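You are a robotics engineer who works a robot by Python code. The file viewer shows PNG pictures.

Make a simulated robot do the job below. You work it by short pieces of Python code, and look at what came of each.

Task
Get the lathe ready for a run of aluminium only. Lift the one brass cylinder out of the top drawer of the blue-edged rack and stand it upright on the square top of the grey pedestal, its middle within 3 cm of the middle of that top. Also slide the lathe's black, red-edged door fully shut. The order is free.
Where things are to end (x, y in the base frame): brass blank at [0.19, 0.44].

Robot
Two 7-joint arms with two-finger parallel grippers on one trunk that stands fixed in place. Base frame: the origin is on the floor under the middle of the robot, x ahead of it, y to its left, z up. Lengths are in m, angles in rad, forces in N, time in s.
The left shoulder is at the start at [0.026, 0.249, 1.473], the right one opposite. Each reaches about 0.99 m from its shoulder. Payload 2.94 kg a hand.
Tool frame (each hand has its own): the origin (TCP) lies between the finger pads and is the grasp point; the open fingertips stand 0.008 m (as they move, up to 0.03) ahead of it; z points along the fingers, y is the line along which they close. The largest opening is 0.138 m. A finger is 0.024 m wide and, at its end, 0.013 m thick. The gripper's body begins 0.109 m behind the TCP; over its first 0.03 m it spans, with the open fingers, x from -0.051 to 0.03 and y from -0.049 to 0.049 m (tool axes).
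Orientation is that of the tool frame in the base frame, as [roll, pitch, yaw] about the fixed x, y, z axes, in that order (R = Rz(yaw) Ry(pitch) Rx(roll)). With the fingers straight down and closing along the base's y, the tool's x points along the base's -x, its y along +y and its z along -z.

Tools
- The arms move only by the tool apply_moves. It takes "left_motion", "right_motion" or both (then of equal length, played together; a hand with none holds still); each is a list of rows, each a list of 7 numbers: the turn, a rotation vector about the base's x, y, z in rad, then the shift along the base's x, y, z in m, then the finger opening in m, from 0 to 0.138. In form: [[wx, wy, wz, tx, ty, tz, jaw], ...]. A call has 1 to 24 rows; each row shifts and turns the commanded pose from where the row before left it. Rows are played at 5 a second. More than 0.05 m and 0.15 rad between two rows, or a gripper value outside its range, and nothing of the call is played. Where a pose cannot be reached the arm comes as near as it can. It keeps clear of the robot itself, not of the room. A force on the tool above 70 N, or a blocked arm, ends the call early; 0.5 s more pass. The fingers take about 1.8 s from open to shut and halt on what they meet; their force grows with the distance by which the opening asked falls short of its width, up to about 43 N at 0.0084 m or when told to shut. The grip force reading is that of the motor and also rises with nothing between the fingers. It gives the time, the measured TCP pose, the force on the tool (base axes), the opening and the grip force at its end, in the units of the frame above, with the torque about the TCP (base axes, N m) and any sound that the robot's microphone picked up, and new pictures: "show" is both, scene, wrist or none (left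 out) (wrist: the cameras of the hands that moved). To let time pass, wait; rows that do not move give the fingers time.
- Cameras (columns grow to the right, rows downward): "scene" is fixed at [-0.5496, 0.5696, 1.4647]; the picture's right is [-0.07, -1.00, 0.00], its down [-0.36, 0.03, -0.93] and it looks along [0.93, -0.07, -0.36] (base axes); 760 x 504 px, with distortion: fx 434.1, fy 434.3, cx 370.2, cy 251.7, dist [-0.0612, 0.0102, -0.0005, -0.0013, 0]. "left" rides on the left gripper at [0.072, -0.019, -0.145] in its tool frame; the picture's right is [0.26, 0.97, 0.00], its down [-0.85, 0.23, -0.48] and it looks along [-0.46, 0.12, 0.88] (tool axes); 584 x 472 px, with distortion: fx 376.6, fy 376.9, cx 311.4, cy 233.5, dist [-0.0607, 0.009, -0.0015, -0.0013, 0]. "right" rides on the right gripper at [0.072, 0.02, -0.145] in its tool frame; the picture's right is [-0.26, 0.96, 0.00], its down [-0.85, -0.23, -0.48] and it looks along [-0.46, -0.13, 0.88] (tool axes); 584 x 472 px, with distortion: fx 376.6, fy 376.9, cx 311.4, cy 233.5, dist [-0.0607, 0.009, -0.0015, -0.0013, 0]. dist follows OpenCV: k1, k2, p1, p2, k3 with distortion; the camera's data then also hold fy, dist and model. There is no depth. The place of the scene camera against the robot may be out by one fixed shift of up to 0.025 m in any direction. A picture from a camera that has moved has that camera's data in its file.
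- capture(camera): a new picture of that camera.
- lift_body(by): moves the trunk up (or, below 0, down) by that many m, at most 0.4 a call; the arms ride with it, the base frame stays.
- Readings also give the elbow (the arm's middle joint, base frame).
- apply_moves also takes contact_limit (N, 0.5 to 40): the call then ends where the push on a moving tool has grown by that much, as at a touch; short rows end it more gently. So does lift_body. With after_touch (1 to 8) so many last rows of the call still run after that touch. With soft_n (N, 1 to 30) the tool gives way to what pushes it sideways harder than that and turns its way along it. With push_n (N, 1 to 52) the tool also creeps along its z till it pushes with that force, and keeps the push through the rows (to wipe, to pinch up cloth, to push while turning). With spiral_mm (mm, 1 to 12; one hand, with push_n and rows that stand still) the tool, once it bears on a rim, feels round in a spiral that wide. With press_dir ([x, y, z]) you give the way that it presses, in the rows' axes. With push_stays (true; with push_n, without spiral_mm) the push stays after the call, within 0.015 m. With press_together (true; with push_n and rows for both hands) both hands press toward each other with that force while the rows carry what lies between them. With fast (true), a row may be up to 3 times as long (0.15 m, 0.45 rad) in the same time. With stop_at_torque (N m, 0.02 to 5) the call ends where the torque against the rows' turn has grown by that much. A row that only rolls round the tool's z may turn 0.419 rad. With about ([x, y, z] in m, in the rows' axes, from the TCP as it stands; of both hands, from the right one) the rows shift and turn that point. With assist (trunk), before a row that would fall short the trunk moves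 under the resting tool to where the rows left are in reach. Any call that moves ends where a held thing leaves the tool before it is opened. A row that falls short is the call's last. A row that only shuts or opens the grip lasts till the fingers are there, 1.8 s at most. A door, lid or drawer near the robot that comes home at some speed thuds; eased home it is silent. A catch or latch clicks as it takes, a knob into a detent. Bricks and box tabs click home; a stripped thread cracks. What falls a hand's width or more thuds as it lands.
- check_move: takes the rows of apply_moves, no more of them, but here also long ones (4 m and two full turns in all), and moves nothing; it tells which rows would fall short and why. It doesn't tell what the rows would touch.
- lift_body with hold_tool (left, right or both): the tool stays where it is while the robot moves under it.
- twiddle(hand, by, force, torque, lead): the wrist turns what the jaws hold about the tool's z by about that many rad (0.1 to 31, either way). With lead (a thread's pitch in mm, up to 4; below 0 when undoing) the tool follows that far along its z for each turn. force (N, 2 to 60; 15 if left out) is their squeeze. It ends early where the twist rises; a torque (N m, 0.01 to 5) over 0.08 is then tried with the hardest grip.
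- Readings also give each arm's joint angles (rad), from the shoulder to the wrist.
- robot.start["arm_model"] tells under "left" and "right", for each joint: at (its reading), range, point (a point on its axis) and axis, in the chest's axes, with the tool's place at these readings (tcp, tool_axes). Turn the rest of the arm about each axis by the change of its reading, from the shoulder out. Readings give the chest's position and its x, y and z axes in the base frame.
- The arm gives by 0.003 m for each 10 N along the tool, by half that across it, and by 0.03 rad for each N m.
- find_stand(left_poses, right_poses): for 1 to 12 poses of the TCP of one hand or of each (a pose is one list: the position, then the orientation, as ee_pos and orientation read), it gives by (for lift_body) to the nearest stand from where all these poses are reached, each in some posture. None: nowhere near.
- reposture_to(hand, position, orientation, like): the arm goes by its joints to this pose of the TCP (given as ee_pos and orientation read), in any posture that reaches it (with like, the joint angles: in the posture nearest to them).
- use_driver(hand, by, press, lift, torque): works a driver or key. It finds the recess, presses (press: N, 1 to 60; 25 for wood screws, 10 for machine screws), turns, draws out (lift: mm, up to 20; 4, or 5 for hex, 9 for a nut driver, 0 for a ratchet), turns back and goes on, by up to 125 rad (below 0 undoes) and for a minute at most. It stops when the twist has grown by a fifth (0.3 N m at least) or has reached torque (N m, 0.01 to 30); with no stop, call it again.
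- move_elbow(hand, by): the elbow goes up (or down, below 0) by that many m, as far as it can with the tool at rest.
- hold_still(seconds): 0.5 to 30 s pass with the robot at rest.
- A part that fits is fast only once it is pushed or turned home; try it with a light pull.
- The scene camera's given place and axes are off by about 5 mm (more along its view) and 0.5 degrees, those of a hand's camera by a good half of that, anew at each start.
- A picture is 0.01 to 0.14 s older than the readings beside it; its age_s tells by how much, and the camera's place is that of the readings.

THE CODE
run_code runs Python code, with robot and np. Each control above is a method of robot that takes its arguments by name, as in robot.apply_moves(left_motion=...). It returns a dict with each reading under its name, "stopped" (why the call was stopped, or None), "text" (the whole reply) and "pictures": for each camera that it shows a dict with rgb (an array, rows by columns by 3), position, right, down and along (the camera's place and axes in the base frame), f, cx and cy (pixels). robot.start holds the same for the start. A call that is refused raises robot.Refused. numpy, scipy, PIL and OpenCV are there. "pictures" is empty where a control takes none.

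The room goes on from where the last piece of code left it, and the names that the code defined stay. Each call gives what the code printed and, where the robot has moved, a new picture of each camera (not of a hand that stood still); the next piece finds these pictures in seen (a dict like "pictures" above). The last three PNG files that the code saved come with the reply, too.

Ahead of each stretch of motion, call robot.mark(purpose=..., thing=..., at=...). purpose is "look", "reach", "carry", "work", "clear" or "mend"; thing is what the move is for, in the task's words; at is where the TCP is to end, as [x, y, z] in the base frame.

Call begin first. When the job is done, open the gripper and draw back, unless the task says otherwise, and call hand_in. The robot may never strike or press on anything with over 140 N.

Request:
begin()

```text
The code runs in /workdir/runs/start0.
time_s: 0.0
left_ee_pos: [0.4016, 0.5697, 1.4231]
left_orientation: [3.141, -0.002, -3.141]
left_contact_force: [0.5, -0.6, -0.1]
left_torque: [0.01, 0.0, 0.01]
left_width: 0.138
left_grasp_force: 0.0
left_joint angles: [0.225, 1.97, 0.026, 1.845, 2.026, -1.693, 0.33]
left_elbow: [0.0493, 0.591, 1.6256]
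right_ee_pos: [0.4992, 0.1005, 1.4451]
right_orientation: [3.141, 0.001, 3.139]
right_contact_force: [-0.5, -0.3, 0.0]
right_torque: [-0.02, 0.01, 0.01]
right_width: 0.1384
right_grasp_force: 0.1
right_joint angles: [2.175, 0.511, -1.529, 1.52, 2.217, -1.459, 1.379]
right_elbow: [0.3429, -0.2235, 1.7221]
trunk travel left (down, up): [-0.643, 0.091]
chest position: [0.002, -0.0004, 1.4718]
chest axes: [[1.0, -0.0002, -0.0021], [0.0002, 1.0, -0.0004], [0.0021, 0.0004, 1.0]]
at 0 s; pictures: scene, right, left
```

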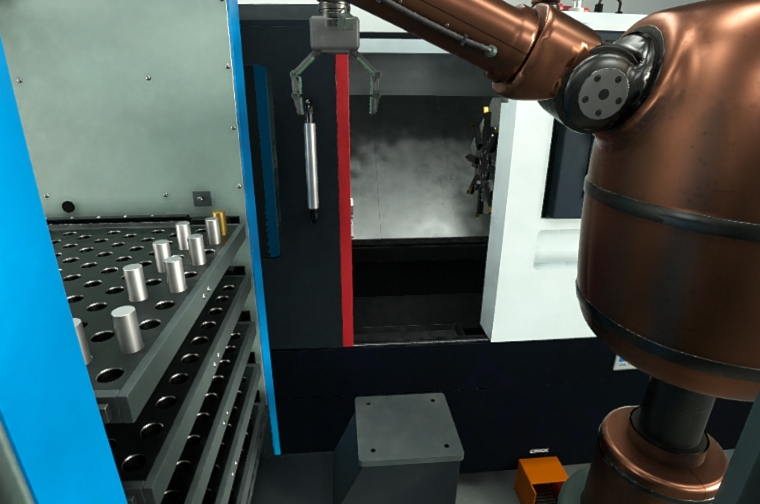

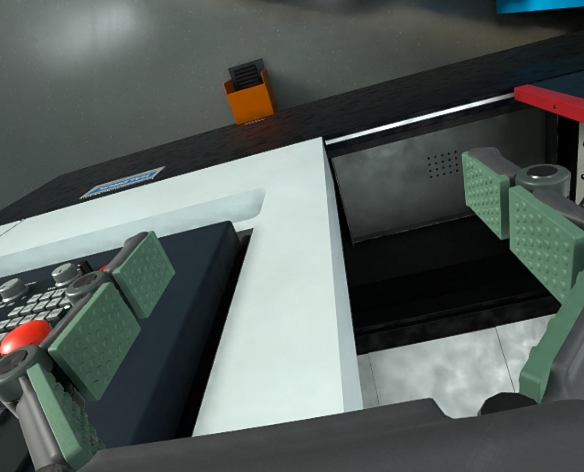

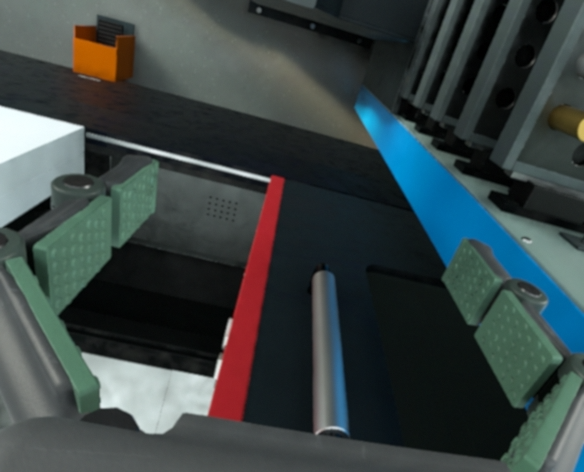

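```python
import cv2, json
from PIL import Image
S=robot.start
print(S.keys())
for k,p in S['pictures'].items():
    print(k,{a:(b if a!='rgb' else b.shape) for a,b in p.items()})
print(json.dumps(S['arm_model'],default=lambda x:np.array(x).tolist()))
def save(rgb,name,box=None,s=1,gamma=1):
    im=rgb if box is None else rgb[box[1]:box[3],box[0]:box[2]]
    im=cv2.resize(im,None,fx=s,fy=s,interpolation=cv2.INTER_CUBIC)
    if gamma!=1: im=(255*(im/255.)**gamma).astype(np.uint8)
    Image.fromarray(im).save(name)
P0=S['pictures']
save(P0['scene']['rgb'],'a.png',None,2,0.7)
save(P0['left']['rgb'],'b.png',None,2,0.7)
save(P0['scene']['rgb'],'c.png',(130,170,290,310),7,0.8)
```

```text
dict_keys(['stopped', 'text', 'time_s', 'left_ee_pos', 'left_orientation', 'left_contact_force', 'left_torque', 'left_width', 'left_grasp_force', 'left_joint angles', 'left_elbow', 'right_ee_pos', 'right_orientation', 'right_contact_force', 'right_torque', 'right_width', 'right_grasp_force', 'right_joint angles', 'right_elbow', 'trunk travel left (down, up)', 'chest position', 'chest axes', 'pictures', 'arm_model'])
scene {'position': array([-0.5496,  0.5696,  1.4647]), 'right': array([-0.0724, -0.9974,  0.    ]), 'down': array([-0.3559,  0.0258, -0.9342]), 'along': array([ 0.9317, -0.0676, -0.3568]), 'f': 434.1, 'cx': 370.2, 'cy': 251.7, 'fy': 434.3, 'dist': array([-0.0612,  0.0102, -0.0005, -0.0013,  0.    ]), 'model': 'radial', 'age_s': 0.101, 'rgb': (504, 760, 3)}
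right {'position': array([0.4287, 0.1218, 1.5889]), 'right': array([2.625e-01, 9.649e-01, 6.000e-04]), 'down': array([ 0.8485, -0.2311,  0.4761]), 'along': array([ 0.4595, -0.1245, -0.8794]), 'f': 376.6, 'cx': 311.4, 'cy': 233.5, 'fy': 376.9, 'dist': array([-0.0607,  0.009 , -0.0015, -0.0013,  0.    ]), 'model': 'radial', 'age_s': 0.025, 'rgb': (472, 584, 3)}
left {'position': array([0.3303, 0.5499, 1.5678]), 'right': array([-2.622e-01,  9.650e-01, -8.000e-04]), 'down': array([0.8489, 0.231 , 0.4755]), 'along': array([ 0.459 ,  0.124 , -0.8797]), 'f': 376.6, 'cx': 311.4, 'cy': 233.5, 'fy': 376.9, 'dist': array([-0.0607,  0.009 , -0.0015, -0.0013,  0.    ]), 'model': 'radial', 'age_s': 0.046, 'rgb': (472, 584, 3)}
{"left": {"at": [0.22532, 1.97117, 0.0267, 1.84499, 2.02668, -1.69297, 0.33074], "range": [[-1.15192, 2.96706], [-0.40143, 2.56563], [-2.56563, 2.56563], [0.03491, 2.51327], [-2.86234, 2.86234], [-2.00713, 2.00713], [-3.00197, 3.00197]], "point": [[0.0197, 0.1743, 0.0002], [0.0245, 0.2481, 0.0008], [0.022, 0.3516, 0.0443], [0.0468, 0.5907, 0.1535], [0.1582, 0.5824, 0.181], [0.4, 0.5684, 0.2101], [0.4001, 0.5684, 0.1551]], "axis": [[0.0001, -0.9552, -0.2959], [0.9747, -0.0661, 0.2136], [0.0225, -0.9215, -0.3877], [0.2484, 0.3808, -0.8907], [-0.9383, 0.3229, -0.1236], [-0.3253, -0.9456, -0.0008], [-0.002, -0.0001, 1.0]], "slides": [false, false, false, false, false, false, false], "tcp": [0.4005, 0.5685, -0.0469], "tool_axes": [[-1.0, 0.0007, -0.002], [0.0007, 1.0, 0.0002], [0.002, 0.0001, -1.0]]}, "right": {"at": [2.17503, 0.51191, -1.52821, 1.51948, 2.21604, -1.45944, 1.37916], "range": [[-1.15192, 2.96706], [-0.40143, 2.56563], [-2.56563, 2.56563], [0.03491, 2.51327], [-2.86234, 2.86234], [-2.00713, 2.00713], [-3.00197, 3.00197]], "point": [[0.0197, -0.1756, 0.0001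], [0.0376, -0.2394, 0.0328], [0.128, -0.2436, 0.0994], [0.3435, -0.2223, 0.2503], [0.3897, -0.1172, 0.2571], [0.4986, 0.0996, 0.2314], [0.4987, 0.0996, 0.1764]], "axis": [[-0.0001, -0.9555, 0.2951], [0.5683, -0.2428, -0.7861], [0.8044, -0.0371, 0.593], [-0.5752, 0.2014, 0.7928], [0.1899, 0.9756, -0.1101], [0.9816, -0.1908, 0.0021], [0.0022, 0.0005, -1.0]], "slides": [false, false, false, false, false, false, false], "tcp": [0.4992, 0.0998, -0.0256], "tool_axes": [[-1.0, 0.0004, -0.0022], [0.0004, 1.0, 0.0005], [0.0022, 0.0005, -1.0]]}}
at 0 s; pictures: a.png, b.png, c.png
```

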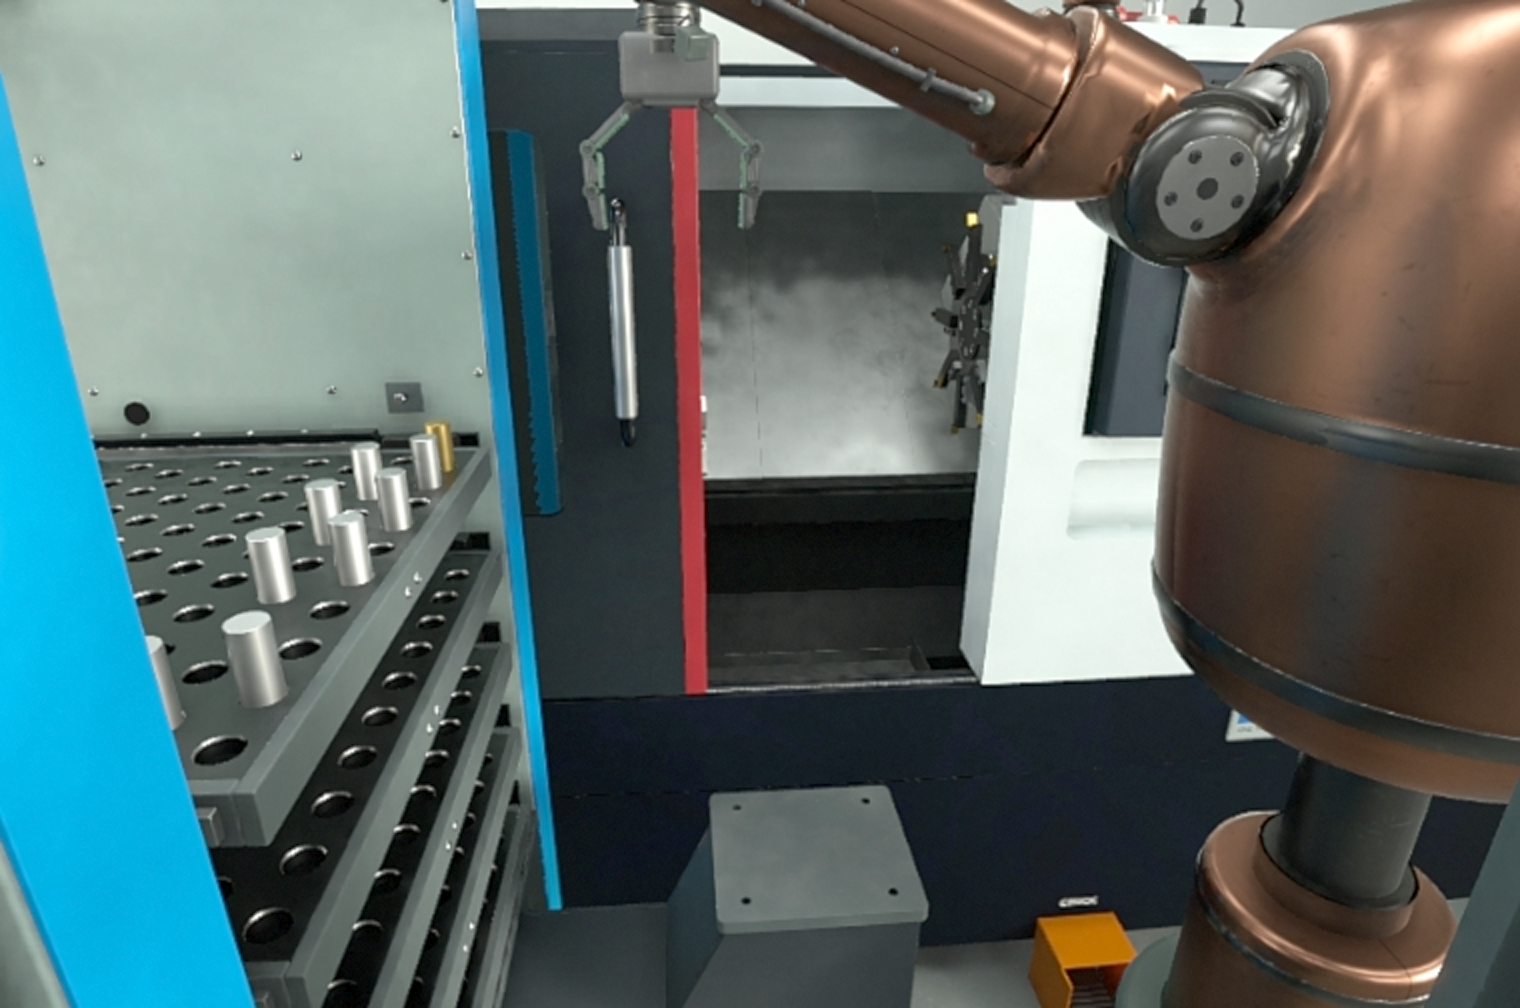

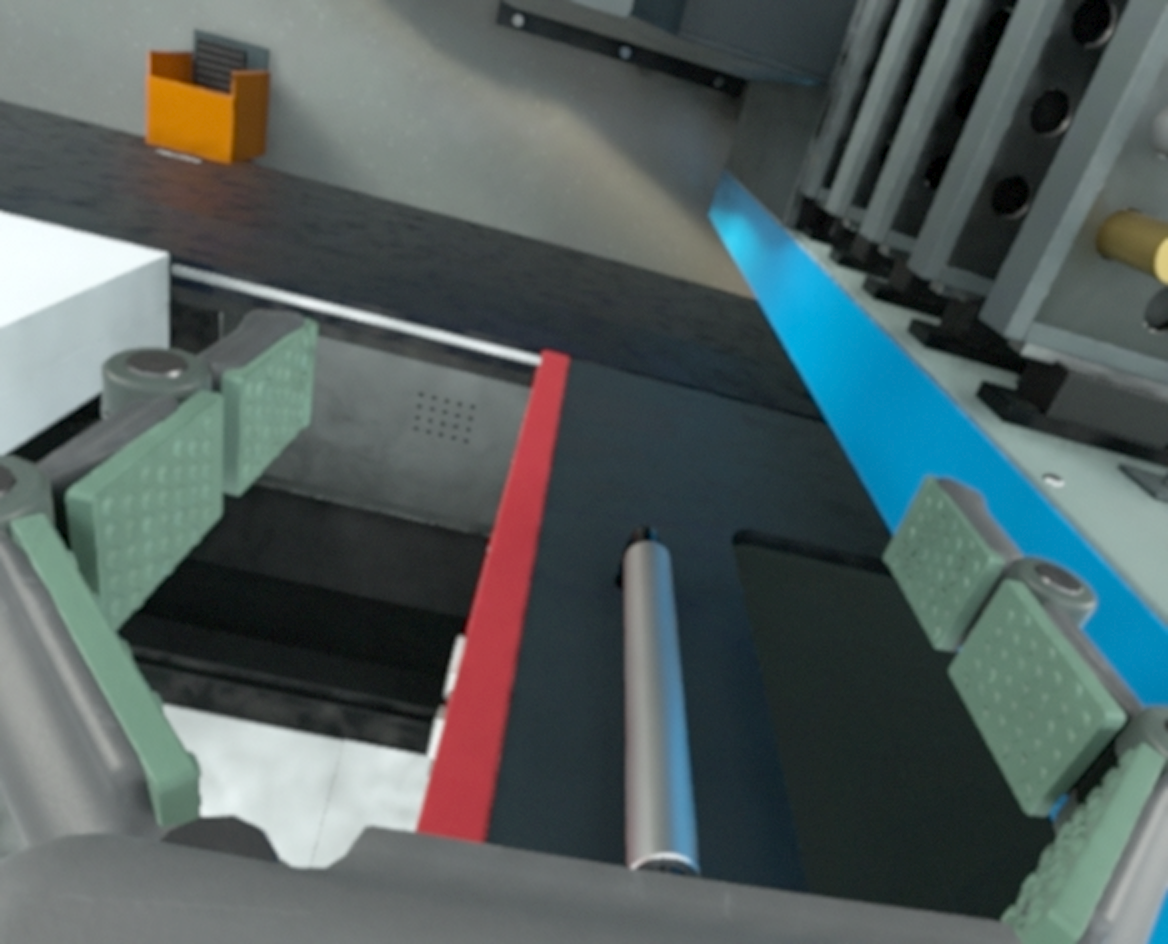

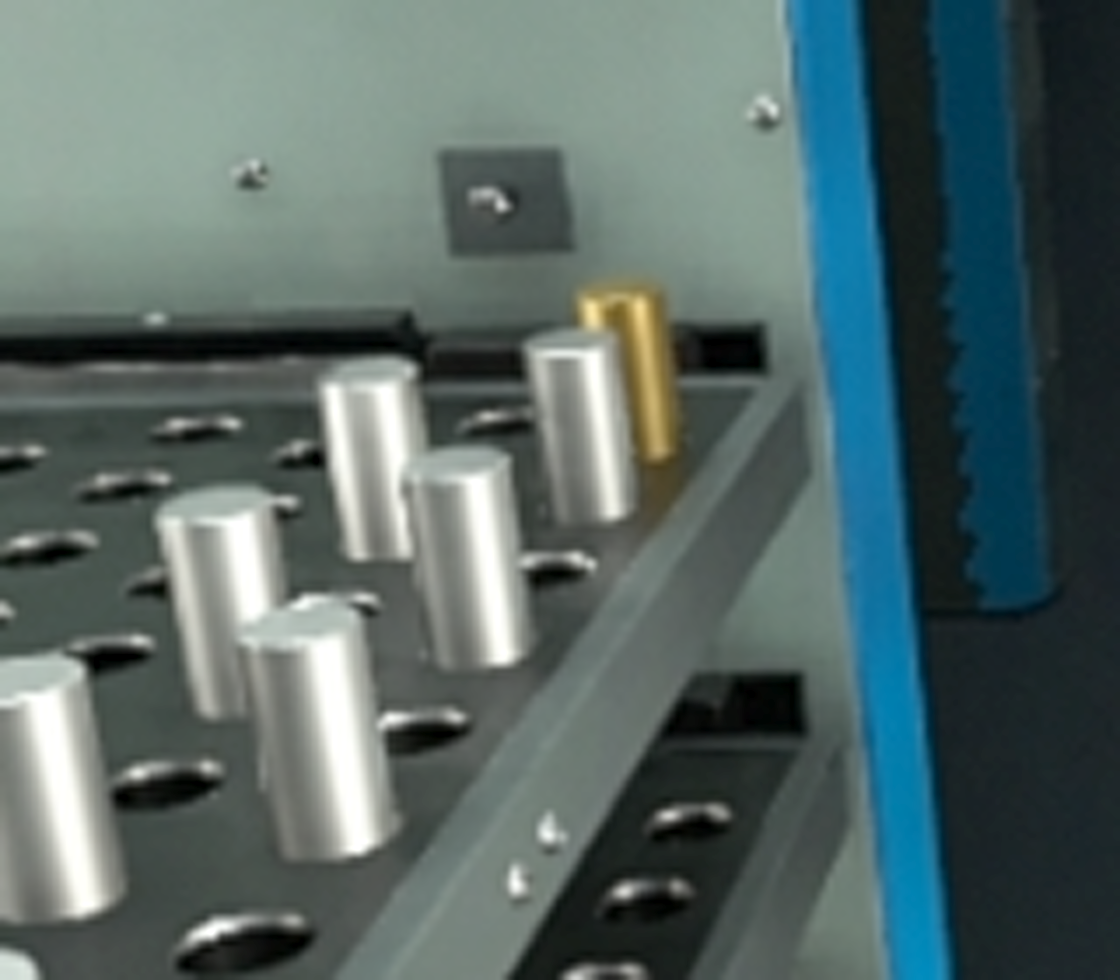

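```python
from scipy.spatial.transform import Rotation as Rot
np.set_printoptions(precision=4,suppress=True)
def KK(p): return np.array([[p['f'],0,p['cx']],[0,p['fy'],p['cy']],[0,0,1.]])
def RR(p): return np.stack([p['right'],p['down'],p['along']],1)
def ray(p,u,v):
    n=cv2.undistortPoints(np.array([[[u,v]]],float),KK(p),np.array(p['dist']))[0,0]
    d=RR(p)@np.array([n[0],n[1],1]); return np.array(p['position']),d/np.linalg.norm(d)
def proj(p,X):
    X=np.atleast_2d(np.array(X,float)); c=(X-p['position'])@RR(p)
    return cv2.projectPoints(c,np.zeros(3),np.zeros(3),KK(p),np.array(p['dist']))[0][:,0]
def tri(*obs):
    A=np.zeros((3,3));b=np.zeros(3);rs=[ray(*o) for o in obs]
    for o,d in rs:
        M=np.eye(3)-np.outer(d,d);A+=M;b+=M@o
    X=np.linalg.solve(A,b)
    return X,[round(float(np.linalg.norm(np.cross(X-o,d))),4) for o,d in rs]
def hit(p,u,v,ax,val):
    o,d=ray(p,u,v); return o+d*(val-o[ax])/d[ax]
sc,lf,rt=P0['scene'],P0['left'],P0['right']
print('tcp',proj(sc,S['left_ee_pos']))
print('red bottom R',tri((sc,353,346),(lf,271,175),(rt,514,97)))
print('red bottom L',tri((sc,343,346),(lf,285,177),(rt,514,87)))
print('white corner bottom',tri((sc,490,342),(lf,84,126),(rt,322,138)))
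print('handle bottom',tri((sc,313.5,208),(lf,323,274)))
print('handle top',tri((sc,310,123),(lf,332,433)))
print('brass base',tri((sc,221.5,234),(lf,557,118)))
print('blue bottom',tri((sc,280,454),(lf,355,107)),tri((sc,275,454),(lf,363,87)))
print('drawer corner',tri((sc,244,224),(lf,510,170)))
print('screw',tri((sc,239,186),(lf,526.5,240)))
for z in (0.7,0.75,0.8,0.85,0.9):
    c=[hit(sc,u/2,v/2,2,z) for u,v in [(737,807),(865,801),(893,891),(746,901)]]
    print(z,np.mean(c,0),np.linalg.norm(c[0]-c[1]),np.linalg.norm(c[1]-c[2]),np.linalg.norm(c[2]-c[3]),np.linalg.norm(c[3]-c[0]))
save(lf['rgb'],'a.png',(424,40,584,280),5,0.7)
save(sc['rgb'],'b.png',(320,370,490,504),6,0.7)
save(rt['rgb'],'c.png',None,2,0.7)
```

```text
tcp [[337.1234 108.1731]]
red bottom R (array([0.6703, 0.5404, 0.6727]), [0.0053, 0.0079, 0.0128])
red bottom L (array([0.6627, 0.5659, 0.6665]), [0.0076, 0.0045, 0.0107])
white corner bottom (array([0.6574, 0.0811, 0.672 ]), [0.0038, 0.0055, 0.0057])
handle bottom (array([0.6003, 0.6397, 1.1553]), [0.0008, 0.0008])
handle top (array([0.6035, 0.6406, 1.3789]), [0.001, 0.001])
brass base (array([0.3357, 0.8194, 1.1738]), [0.001, 0.001])
blue bottom (array([0.4891, 0.7525, 0.3964]), [0.0237, 0.0237]) (array([0.4219, 0.75  , 0.4661]), [0.0272, 0.0272])
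drawer corner (array([0.3999, 0.7894, 1.178 ]), [0.0045, 0.0045])
screw (array([0.4462, 0.799 , 1.253 ]), [0.0007, 0.0007])
0.7 [0.2706 0.4247 0.7   ] 0.1676716728091453 0.1550957753100021 0.16915197624347958 0.1578654225082877
0.75 [0.217  0.4342 0.75  ] 0.156708440639069 0.144954819686228 0.15809195425815978 0.14754337317467406
0.8 [0.1633 0.4436 0.8   ] 0.14574520846899283 0.1348138640624538 0.1470319322728401 0.13722132384106045
0.85 [0.1097 0.4531 0.85  ] 0.13478197629891667 0.12467290843867959 0.13597191028752043 0.12689927450744673
0.9 [0.0561 0.4626 0.9   ] 0.12381874412884047 0.11453195281490539 0.12491188830220074 0.11657722517383298
at 0 s; pictures: a.png, b.png, c.png
```

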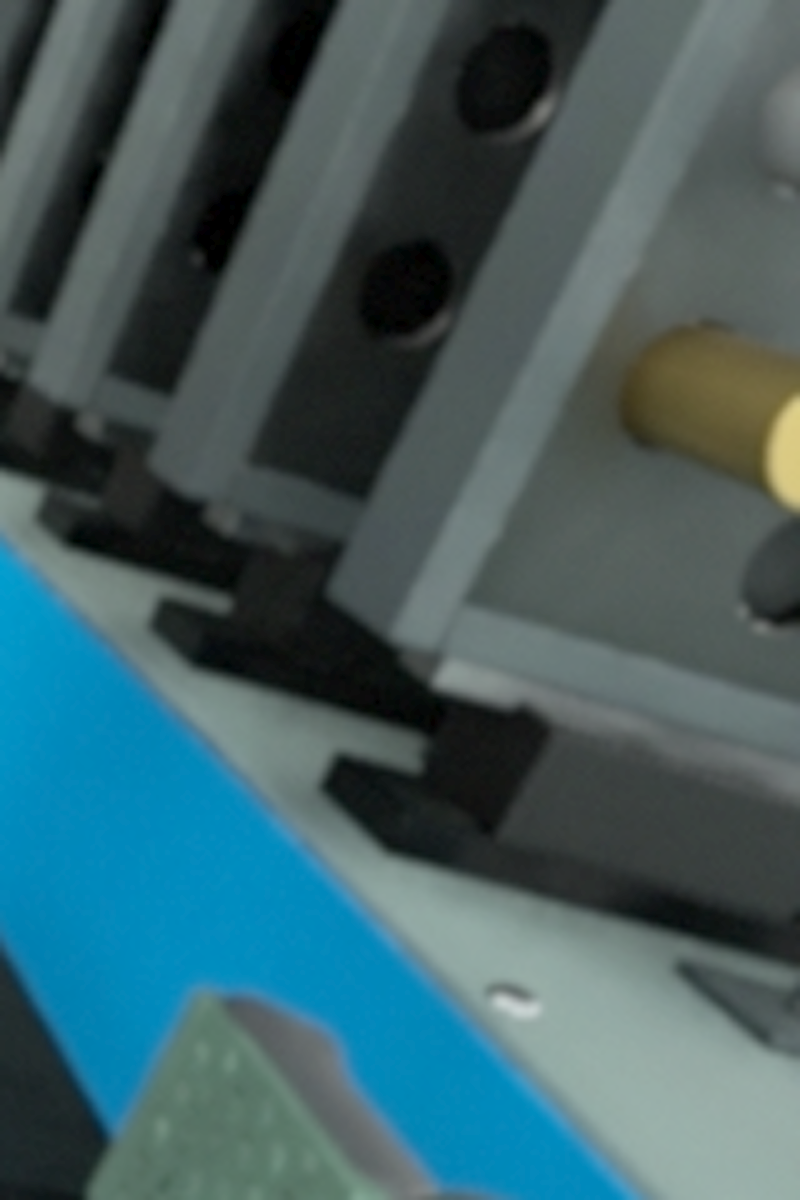

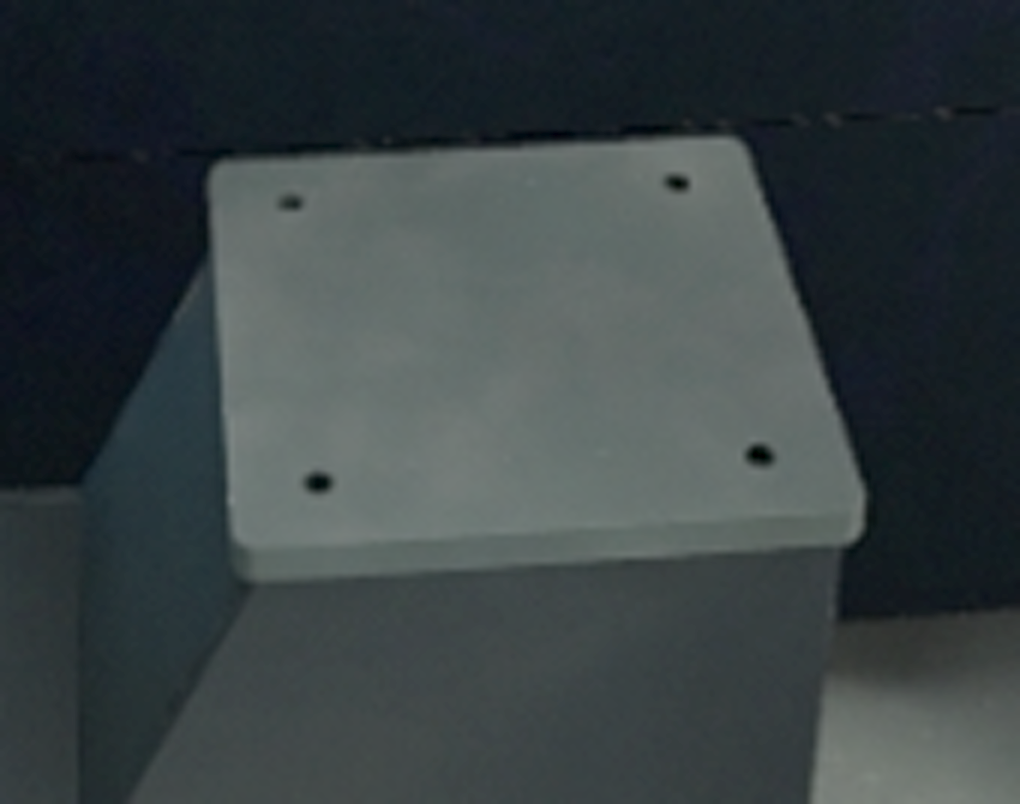

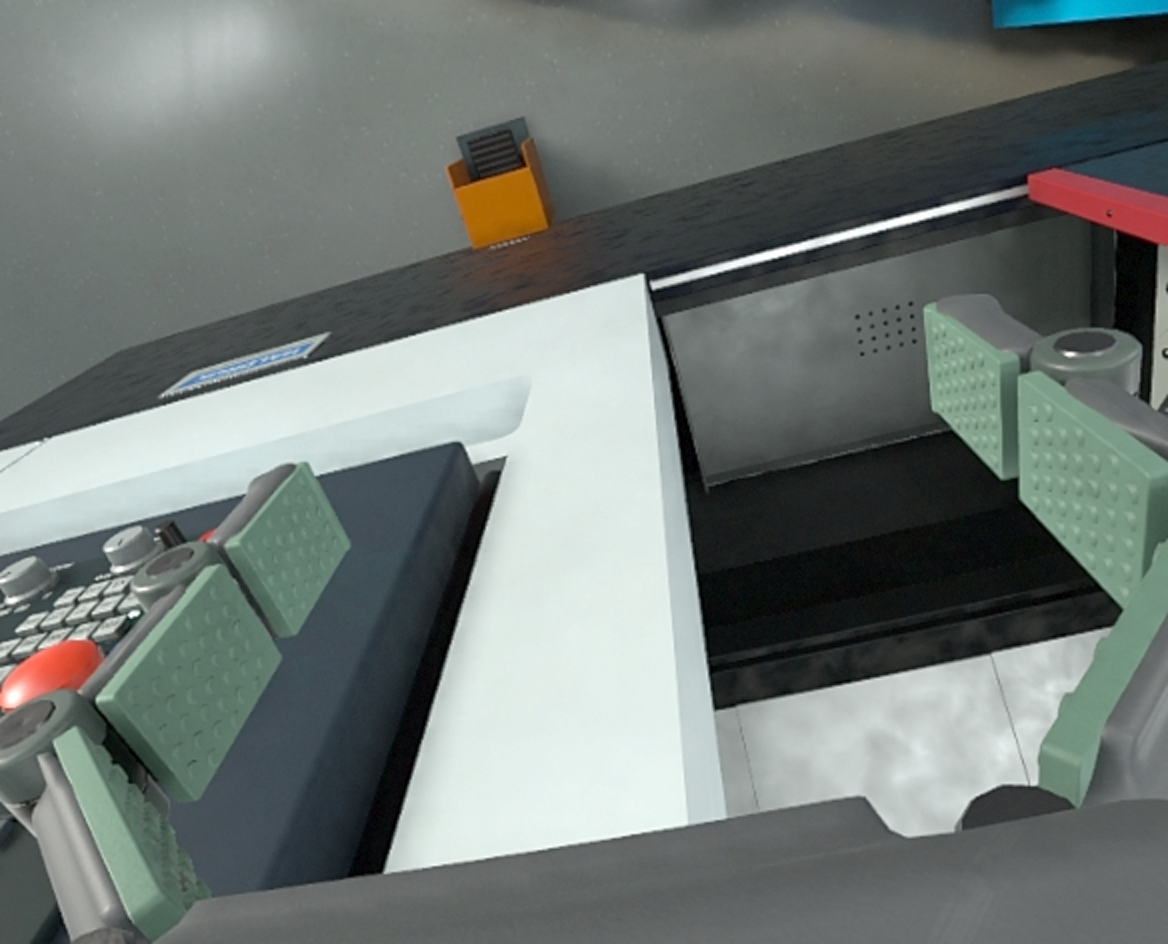

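```python
zt=1.172
for n,(u,v) in dict(brass=(221.3,234.5),al1=(215,243),al2=(199,263.5),al3=(177.5,290),al4=(185,248),hole=(201,230),h2=(208,251),h3=(190,274),h4=(165,304.5)).items():
    print(n,hit(sc,u,v,2,zt))
print('hole tri',tri((sc,201.5,230),(lf,582,154)))
print('brass top',hit(sc,218.7,211.5,0,0.336), tri((sc,218.7,211.5),(lf,589,130)))
print('wall top of view',hit(sc,200,0,0,0.446))
for u,v in [(227,0),(237,0),(247,224),(256,224),(275,454),(281,454)]:
    print('blue',hit(sc,u,v,0,0.446))
for u,v in [(584,250),(420,137),(441,262),(390,168)]:
    print('blue L',hit(lf,u,v,0,0.446))
print('plate',hit(sc,202,198,0,0.446))
print('drawer front edge',[hit(sc,u,v,2,1.18) for u,v in [(244,225),(129,392)]])

def Rof(o): return Rot.from_euler('xyz',o)
def fk(hand,q,rd):
    m=S['arm_model'][hand]; pts=np.array(m['point'],float); ax=np.array(m['axis'],float); tcp=np.array(m['tcp'],float); T=np.array(m['tool_axes'],float)
    for i in range(7):
        r=Rot.from_rotvec(ax[i]/np.linalg.norm(ax[i])*(q[i]-m['at'][i])); c=pts[i].copy()
        if i<6:
            pts[i+1:]=r.apply(pts[i+1:]-c)+c; ax[i+1:]=r.apply(ax[i+1:])
        tcp=r.apply(tcp-c)+c; T=r.apply(T)
    C=np.array(rd['chest axes']).T; o=np.array(rd['chest position'])
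    return pts@C.T+o, C@tcp+o, T@C.T
print(fk('left',S['left_joint angles'],S))
p0=np.array(S['left_ee_pos'])
W=[(0.336,0.82,1.30),(0.336,0.82,1.205),(0.336,0.82,1.29),(0.28,0.6,1.27),(0.19,0.44,0.95),(0.19,0.44,0.83),(0.19,0.44,0.95)]
rows=[];p=p0
for w in W:
    rows.append([0,0,0,*(np.array(w)-p),0.06]);p=np.array(w)
rows.append([0,-np.pi/2,0,*(np.array([0.5,0.62,1.24])-p),0.08])
rows.append([0,0,0,0.1,0.02,0,0.08])
rows.append([0,0,0,0,-0.24,0,0.03])
rows.append([0,0,0,0,-0.24,0,0.03])
rows.append([0,0,0,-0.07,0,0,0.08])
r=robot.check_move(left_motion=rows);print(r)
```

```text
brass [0.3395 0.8219 1.172 ]
al1 [0.2859 0.8214 1.172 ]
al2 [0.178  0.8218 1.172 ]
al3 [0.0703 0.8237 1.172 ]
al4 [0.2608 0.8731 1.172 ]
hole [0.3744 0.8747 1.172 ]
h2 [0.2407 0.823  1.172 ]
h3 [0.1318 0.8235 1.172 ]
h4 [0.0224 0.8257 1.172 ]
hole tri (array([0.3618, 0.8683, 1.1751]), [0.0015, 0.0015])
brass top [0.336  0.8203 1.2234] (array([0.3359, 0.8204, 1.2235]), [0.0001, 0.0001])
wall top of view [0.446  0.8399 1.6341]
blue [0.446  0.7861 1.6337]
blue [0.446  0.7661 1.6336]
blue [0.446  0.7891 1.1615]
blue [0.446 0.768 1.161]
blue [0.446  0.7823 0.4438]
blue [0.446  0.7646 0.4427]
blue L [0.446  0.879  1.2386]
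blue L [0.446  0.7942 0.8584]
blue L [0.446  0.6774 1.3423]
blue L [0.446  0.6793 1.1325]
plate [0.446  0.8857 1.2265]
drawer front edge [array([0.3781, 0.7809, 1.18  ]), array([-0.1841,  0.7867,  1.18  ])]
(array([[0.0217, 0.1739, 1.4719],
       [0.0265, 0.2477, 1.4724],
       [0.0242, 0.3513, 1.5158],
       [0.0493, 0.5905, 1.6245],
       [0.1608, 0.5823, 1.6517],
       [0.4027, 0.5683, 1.6801],
       [0.4027, 0.5682, 1.6251]]), array([0.4025, 0.5682, 1.4231]), array([[-1.    ,  0.0014,  0.0009],
       [ 0.0014,  1.    , -0.0007],
       [-0.0009, -0.0008, -1.    ]]))
{'stopped': None, 'text': 'every row is in reach', 'every row is in reach': '', 'pictures': {}}
at 0 s; pictures: scene
```

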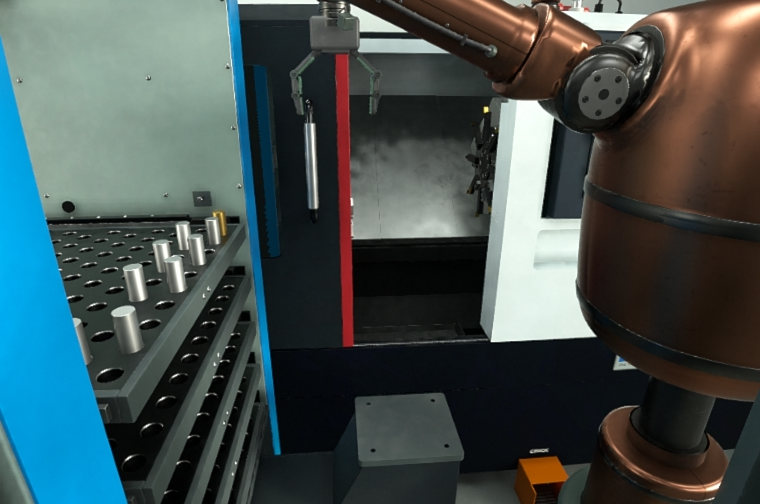

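```python
from scipy.special import comb
def bez(P,n=400):
    P=np.array(P,float);k=len(P)-1;t=np.linspace(0,1,n)[:,None]
    return sum(comb(k,i)*t**i*(1-t)**(k-i)*P[i] for i in range(k+1))
def prof(n,a=2,b=2):
    w=np.ones(n)
    for i in range(a): w[i]=min(w[i],(i+1)/(a+1))
    for i in range(b): w[-1-i]=min(w[-1-i],(i+1)/(b+1))
    return np.r_[0,np.cumsum(w)/w.sum()]
def mkrows(C,n,j0,j1,Rf=None,a=2,b=2,jf=None):
    L=np.r_[0,np.cumsum(np.linalg.norm(np.diff(C,axis=0),axis=1))];s=prof(n,a,b)
    X=np.stack([np.interp(s*L[-1],L,C[:,i]) for i in range(3)],1)
    rows=[]
    for i in range(n):
        w=np.zeros(3) if Rf is None else (Rf(s[i+1])*Rf(s[i]).inv()).as_rotvec()
        j=j0+(j1-j0)*(s[i+1] if jf is None else jf(s[i+1]))
        rows.append([float(x) for x in (*w,*(X[i+1]-X[i]),j)])
    A=np.array(rows);print('max step',np.linalg.norm(A[:,3:6],axis=1).max(),np.linalg.norm(A[:,:3],axis=1).max())
    return rows
goal=np.array([0.336,0.82,1.28])
rows=mkrows(bez([p0,(0.35,0.68,1.31),(0.336,0.78,1.295),goal]),10,0.138,0.06)
robot.mark(purpose='reach',thing='brass cylinder',at=[0.336,0.82,1.218])
r=robot.apply_moves(left_motion=rows);print(r['text'])
```

```text
max step 0.03754495635482766 0.0
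time_s: 3.1
left_ee_pos: [0.3354, 0.8213, 1.2803]
left_orientation: [-3.14, 0.0, -3.139]
left_contact_force: [-1.2, -0.2, 0.7]
left_torque: [0.0, -0.01, 0.02]
left_width: 0.0599
left_grasp_force: 0.1
left_joint angles: [0.333, 1.911, -0.641, 1.292, 1.986, -1.389, -0.38]
left_elbow: [0.0509, 0.6046, 1.5885]
right_ee_pos: [0.4994, 0.1007, 1.445]
right_orientation: [-3.14, 0.001, 3.139]
right_contact_force: [0.1, 0.4, 0.5]
right_torque: [-0.01, -0.02, 0.01]
right_width: 0.1384
right_grasp_force: 0.1
right_joint angles: [2.175, 0.511, -1.529, 1.518, 2.217, -1.461, 1.379]
right_elbow: [0.3429, -0.2235, 1.7221]
left joints allow a turn about the tool's z of: [2.618, -3.316]
trunk travel left (down, up): [-0.643, 0.091]
chest position: [0.0021, -0.0003, 1.4718]
chest axes: [[1.0, 0.0, -0.0022], [0.0, 1.0, -0.0006], [0.0022, 0.0006, 1.0]]
at 3 s; pictures: scene, left
```

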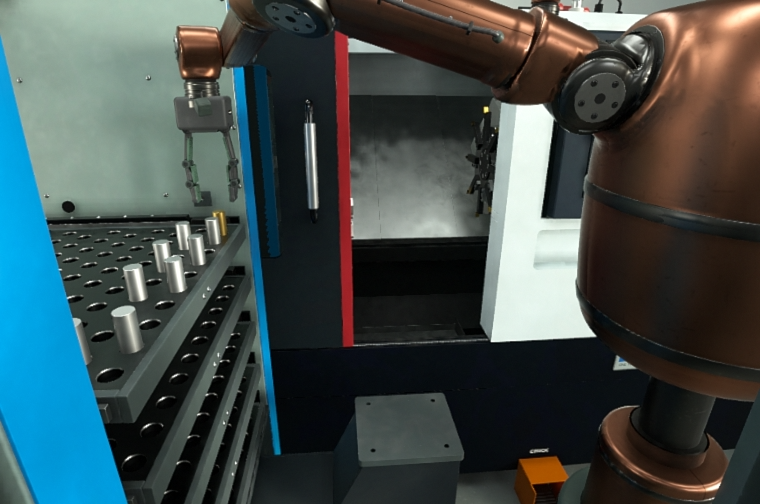

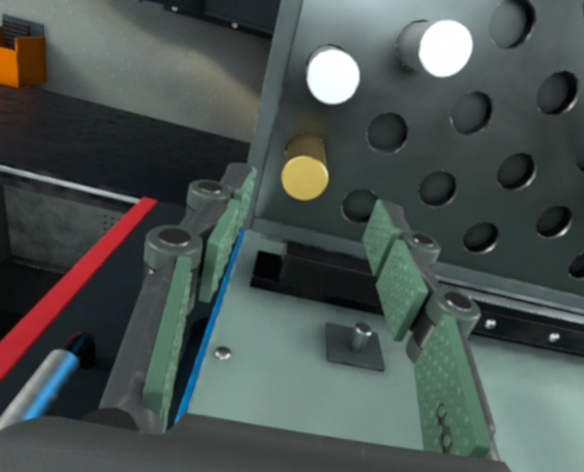

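```python
P1=dict(seen);l1=P1['left'];s1=P1['scene']
print(l1['position'])
print('top',tri((sc,218.7,211.5),(l1,305,177.5)))
print('base',tri((sc,221.5,234),(l1,305.5,152),(lf,557,118)), tri((l1,305.5,152),(lf,560,117)))
print('al1 top',tri((sc,211.5,219),(l1,333,77)))
print('screw',tri((l1,223,353),(lf,526.5,240)),tri((sc,239,186),(l1,223,353)))
for z in (1.215,1.22,1.225):
    print(z,hit(l1,305,177.5,2,z),np.linalg.norm(hit(l1,281.5,177.5,2,z)-hit(l1,328.5,177.5,2,z)),hit(l1,333,77,2,z))
print('tips', hit(l1,255,168,1,0.8213-0.03),hit(l1,379,200,1,0.8213+0.03),hit(l1,362,240,1,0.8213+0.03))
print('tips scene',hit(s1,198,204,0,0.3354),hit(s1,230,201,0,0.3354))
print('handle bottom',tri((l1,62,361),(lf,323,274)),tri((l1,62,361),(lf,323,274),(sc,313.5,208)))
print('red',tri((l1,143,197),(lf,271,175),(rt,514,97)))
im=l1['rgb'].copy()
for z in (1.28,1.26,1.24,1.222,1.172):
    u,v=proj(l1,[0.3354,0.8213,z])[0];cv2.circle(im,(int(round(u)),int(round(v))),1,(255,0,0),-1)
save(im,'a.png',(200,20,440,300),4)
save(s1['rgb'],'b.png',(160,150,270,260),8)
```

```text
[0.2626 0.8017 1.4249]
top (array([0.3335, 0.8182, 1.2243]), [0.0013, 0.0013])
base (array([0.3347, 0.818 , 1.1744]), [0.0019, 0.0019, 0.0011]) (array([0.3331, 0.8164, 1.1796]), [0.0008, 0.0008])
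al1 top (array([0.2786, 0.8182, 1.2243]), [0.0015, 0.0015])
screw (array([0.444 , 0.7949, 1.2589]), [0.0001, 0.0001]) (array([0.4488, 0.7968, 1.253 ]), [0.0023, 0.0023])
1.215 [0.3371 0.8176 1.215 ] 0.02759074333409311 [0.2798 0.8175 1.215 ]
1.22 [0.3354 0.8172 1.22  ] 0.026933507904505393 [0.2794 0.8171 1.22  ]
1.225 [0.3336 0.8169 1.225 ] 0.026276272474917553 [0.279  0.8167 1.225 ]
tips [0.3213 0.7913 1.264 ] [0.323  0.8513 1.2591] [0.3471 0.8513 1.2567]
tips scene [0.3354 0.8604 1.2405] [0.3354 0.7945 1.2453]
handle bottom (array([0.5948, 0.6381, 1.1692]), [0.0035, 0.0035]) (array([0.6004, 0.6384, 1.1601]), [0.007, 0.0027, 0.0049])
red (array([0.6627, 0.5368, 0.6921]), [0.0064, 0.0058, 0.0122])
at 3 s; pictures: a.png, b.png
```

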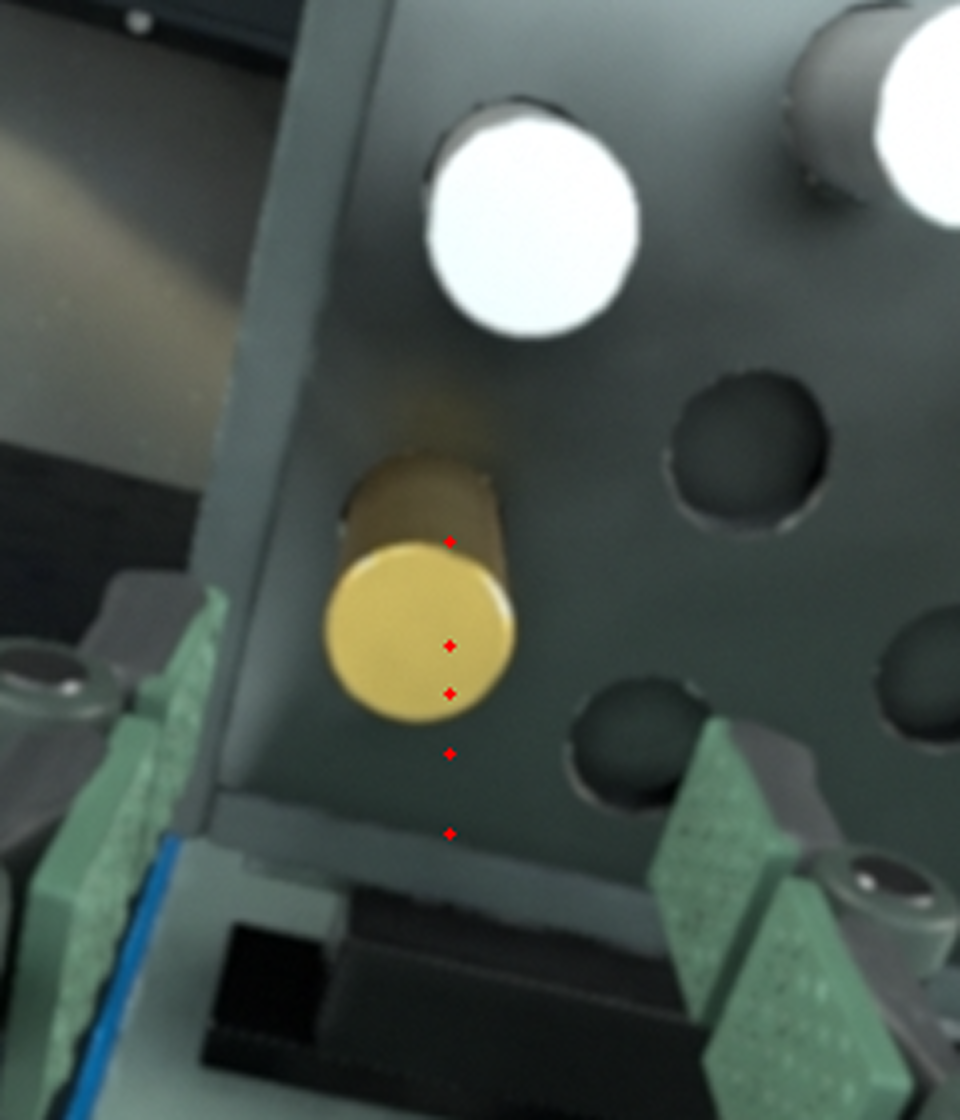

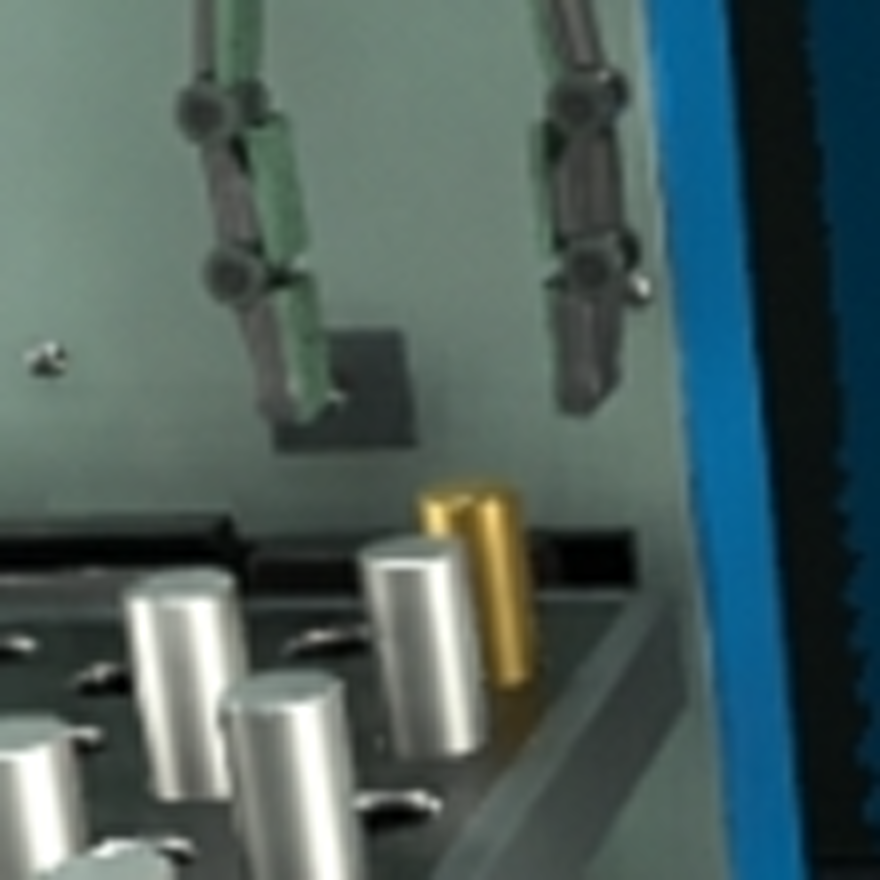

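```python
print(hit(l1,305,177.5,2,1.233))
cur=np.array(r['left_ee_pos']);g=np.array([0.331,0.8163,1.224])
rows=mkrows(bez([goal,(g[0],g[1],1.26),g]),5,0.06,0.05,a=1,b=2)
rows.append([0,0,0,0,0,0,0.0])
robot.mark(purpose='reach',thing='brass cylinder',at=g.tolist())
r=robot.apply_moves(left_motion=rows[:-1],show='wrist');print(r['text'])
l2=r['pictures']['left']
```

```text
[0.3307 0.8163 1.233 ]
max step 0.016151107365254654 0.0
time_s: 4.6
left_ee_pos: [0.3304, 0.8163, 1.2238]
left_orientation: [-3.135, -0.001, -3.138]
left_contact_force: [0.9, 0.2, -0.2]
left_torque: [-0.02, 0.0, -0.01]
left_width: 0.05
left_grasp_force: 0.0
left_joint angles: [0.271, 1.888, -0.693, 1.342, 1.998, -1.26, -0.367]
left_elbow: [0.0523, 0.6091, 1.5771]
right_ee_pos: [0.4993, 0.1008, 1.445]
right_orientation: [-3.14, 0.001, 3.139]
right_contact_force: [0.1, 0.1, -0.4]
right_torque: [0.01, 0.02, -0.01]
right_width: 0.1384
right_grasp_force: 0.1
right_joint angles: [2.175, 0.511, -1.527, 1.518, 2.217, -1.461, 1.379]
right_elbow: [0.3429, -0.2235, 1.7221]
left joints allow a turn about the tool's z of: [2.618, -3.316]
trunk travel left (down, up): [-0.643, 0.091]
chest position: [0.002, -0.0002, 1.4718]
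chest axes: [[1.0, 0.0, -0.0021], [0.0, 1.0, -0.0006], [0.0021, 0.0006, 1.0]]
at 5 s; pictures: scene, left
```

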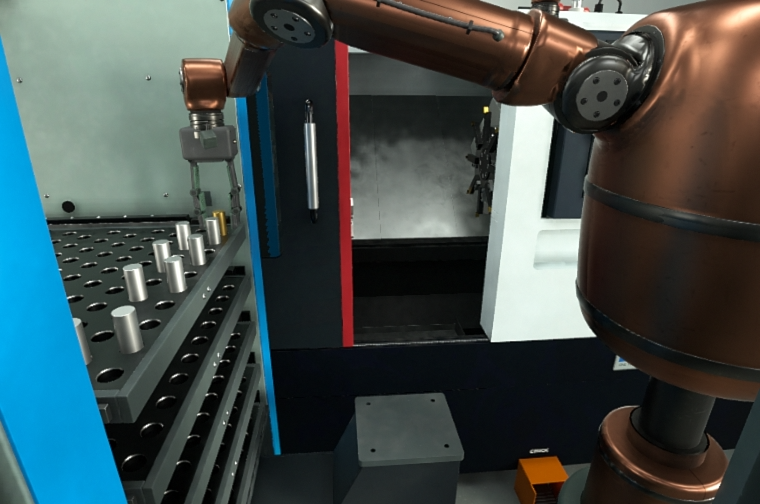

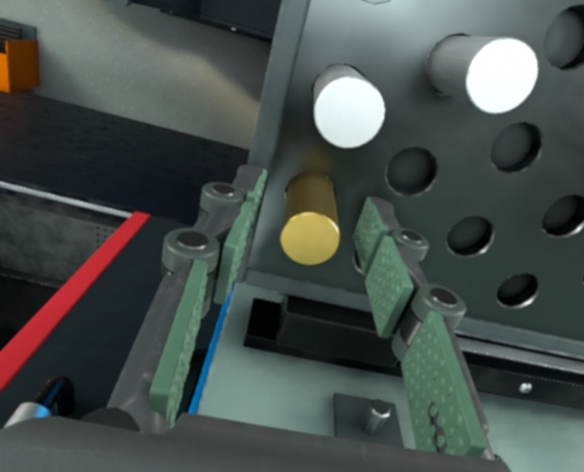

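```python
print(tri((l1,305,177.5),(l2,310,238)))
print(tri((l1,333,77),(l2,350,113.5)),tri((l1,446,48),(l2,502,75)))
print('holes',tri((l1,387,132.5),(l2,411.5,171)),tri((l1,472,112),(l2,516,147)),tri((l1,437,187),(l2,470,236)))
for z in (1.225,1.23,1.235): print(z,hit(l2,310,238,2,z),np.linalg.norm(hit(l2,280,238,2,z)-hit(l2,340,238,2,z)))
save(l2['rgb'],'a.png',(200,60,440,340),4)
```

```text
(array([0.3318, 0.8161, 1.2304]), [0.0004, 0.0004])
(array([0.2785, 0.816 , 1.2323]), [0.0002, 0.0002]) (array([0.2514, 0.8655, 1.2253]), [0.0002, 0.0002])
holes (array([0.3056, 0.8634, 1.1803]), [0.0002, 0.0002]) (array([0.2787, 0.9124, 1.1779]), [0.0004, 0.0004]) (array([0.33  , 0.9077, 1.1865]), [0.0004, 0.0004])
1.225 [0.3348 0.8165 1.225 ] 0.02622536498528929
1.23 [0.3322 0.8158 1.23  ] 0.02531539395873521
1.235 [0.3295 0.8151 1.235 ] 0.0244054229321811
at 5 s; pictures: a.png
```

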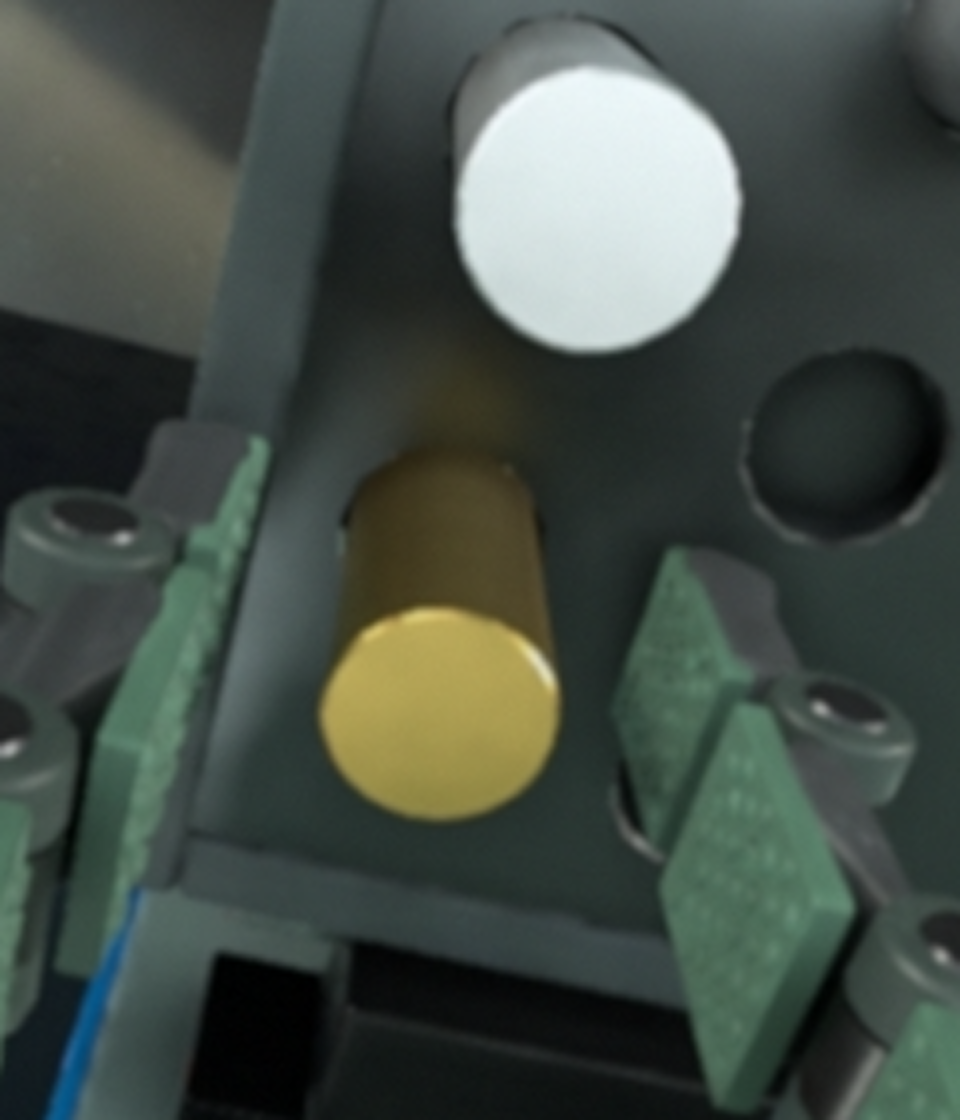

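```python
r=robot.apply_moves(left_motion=[[0,0,0,0,0,0,0.0]]);print(r['left_width'],r['left_grasp_force'],r['left_contact_force'],r['stopped'])
if 0.018<r['left_width']<0.03:
    robot.mark(purpose='carry',thing='brass cylinder',at=[0.19,0.44,0.84])
    rows=[[0,0,0,0,0,d,0.0] for d in (0.004,0.008,0.012,0.016,0.016,0.009)]
    r=robot.apply_moves(left_motion=rows);print(r['text'])
```

```text
0.0247 42.4 [0.4, -1.9, 0.0] None
time_s: 8.6
left_ee_pos: [0.3307, 0.8156, 1.2896]
left_orientation: [3.138, -0.002, -3.137]
left_contact_force: [-0.3, -0.6, -2.4]
left_torque: [0.02, 0.02, -0.03]
left_width: 0.0247
left_grasp_force: 43.2
left_joint angles: [0.314, 1.955, -0.646, 1.33, 2.023, -1.37, -0.372]
left_elbow: [0.0485, 0.5985, 1.6019]
right_ee_pos: [0.4994, 0.1009, 1.445]
right_orientation: [-3.14, 0.001, 3.139]
right_contact_force: [-0.7, 0.4, 1.0]
right_torque: [0.02, -0.03, 0.03]
right_width: 0.1384
right_grasp_force: 0.0
right_joint angles: [2.175, 0.511, -1.527, 1.518, 2.217, -1.461, 1.379]
right_elbow: [0.3429, -0.2235, 1.7221]
left joints allow a turn about the tool's z of: [2.618, -3.316]
trunk travel left (down, up): [-0.643, 0.091]
chest position: [0.0021, -0.0, 1.4718]
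chest axes: [[1.0, 0.0, -0.0022], [0.0, 1.0, -0.0008], [0.0022, 0.0008, 1.0]]
at 9 s; pictures: scene, left
```

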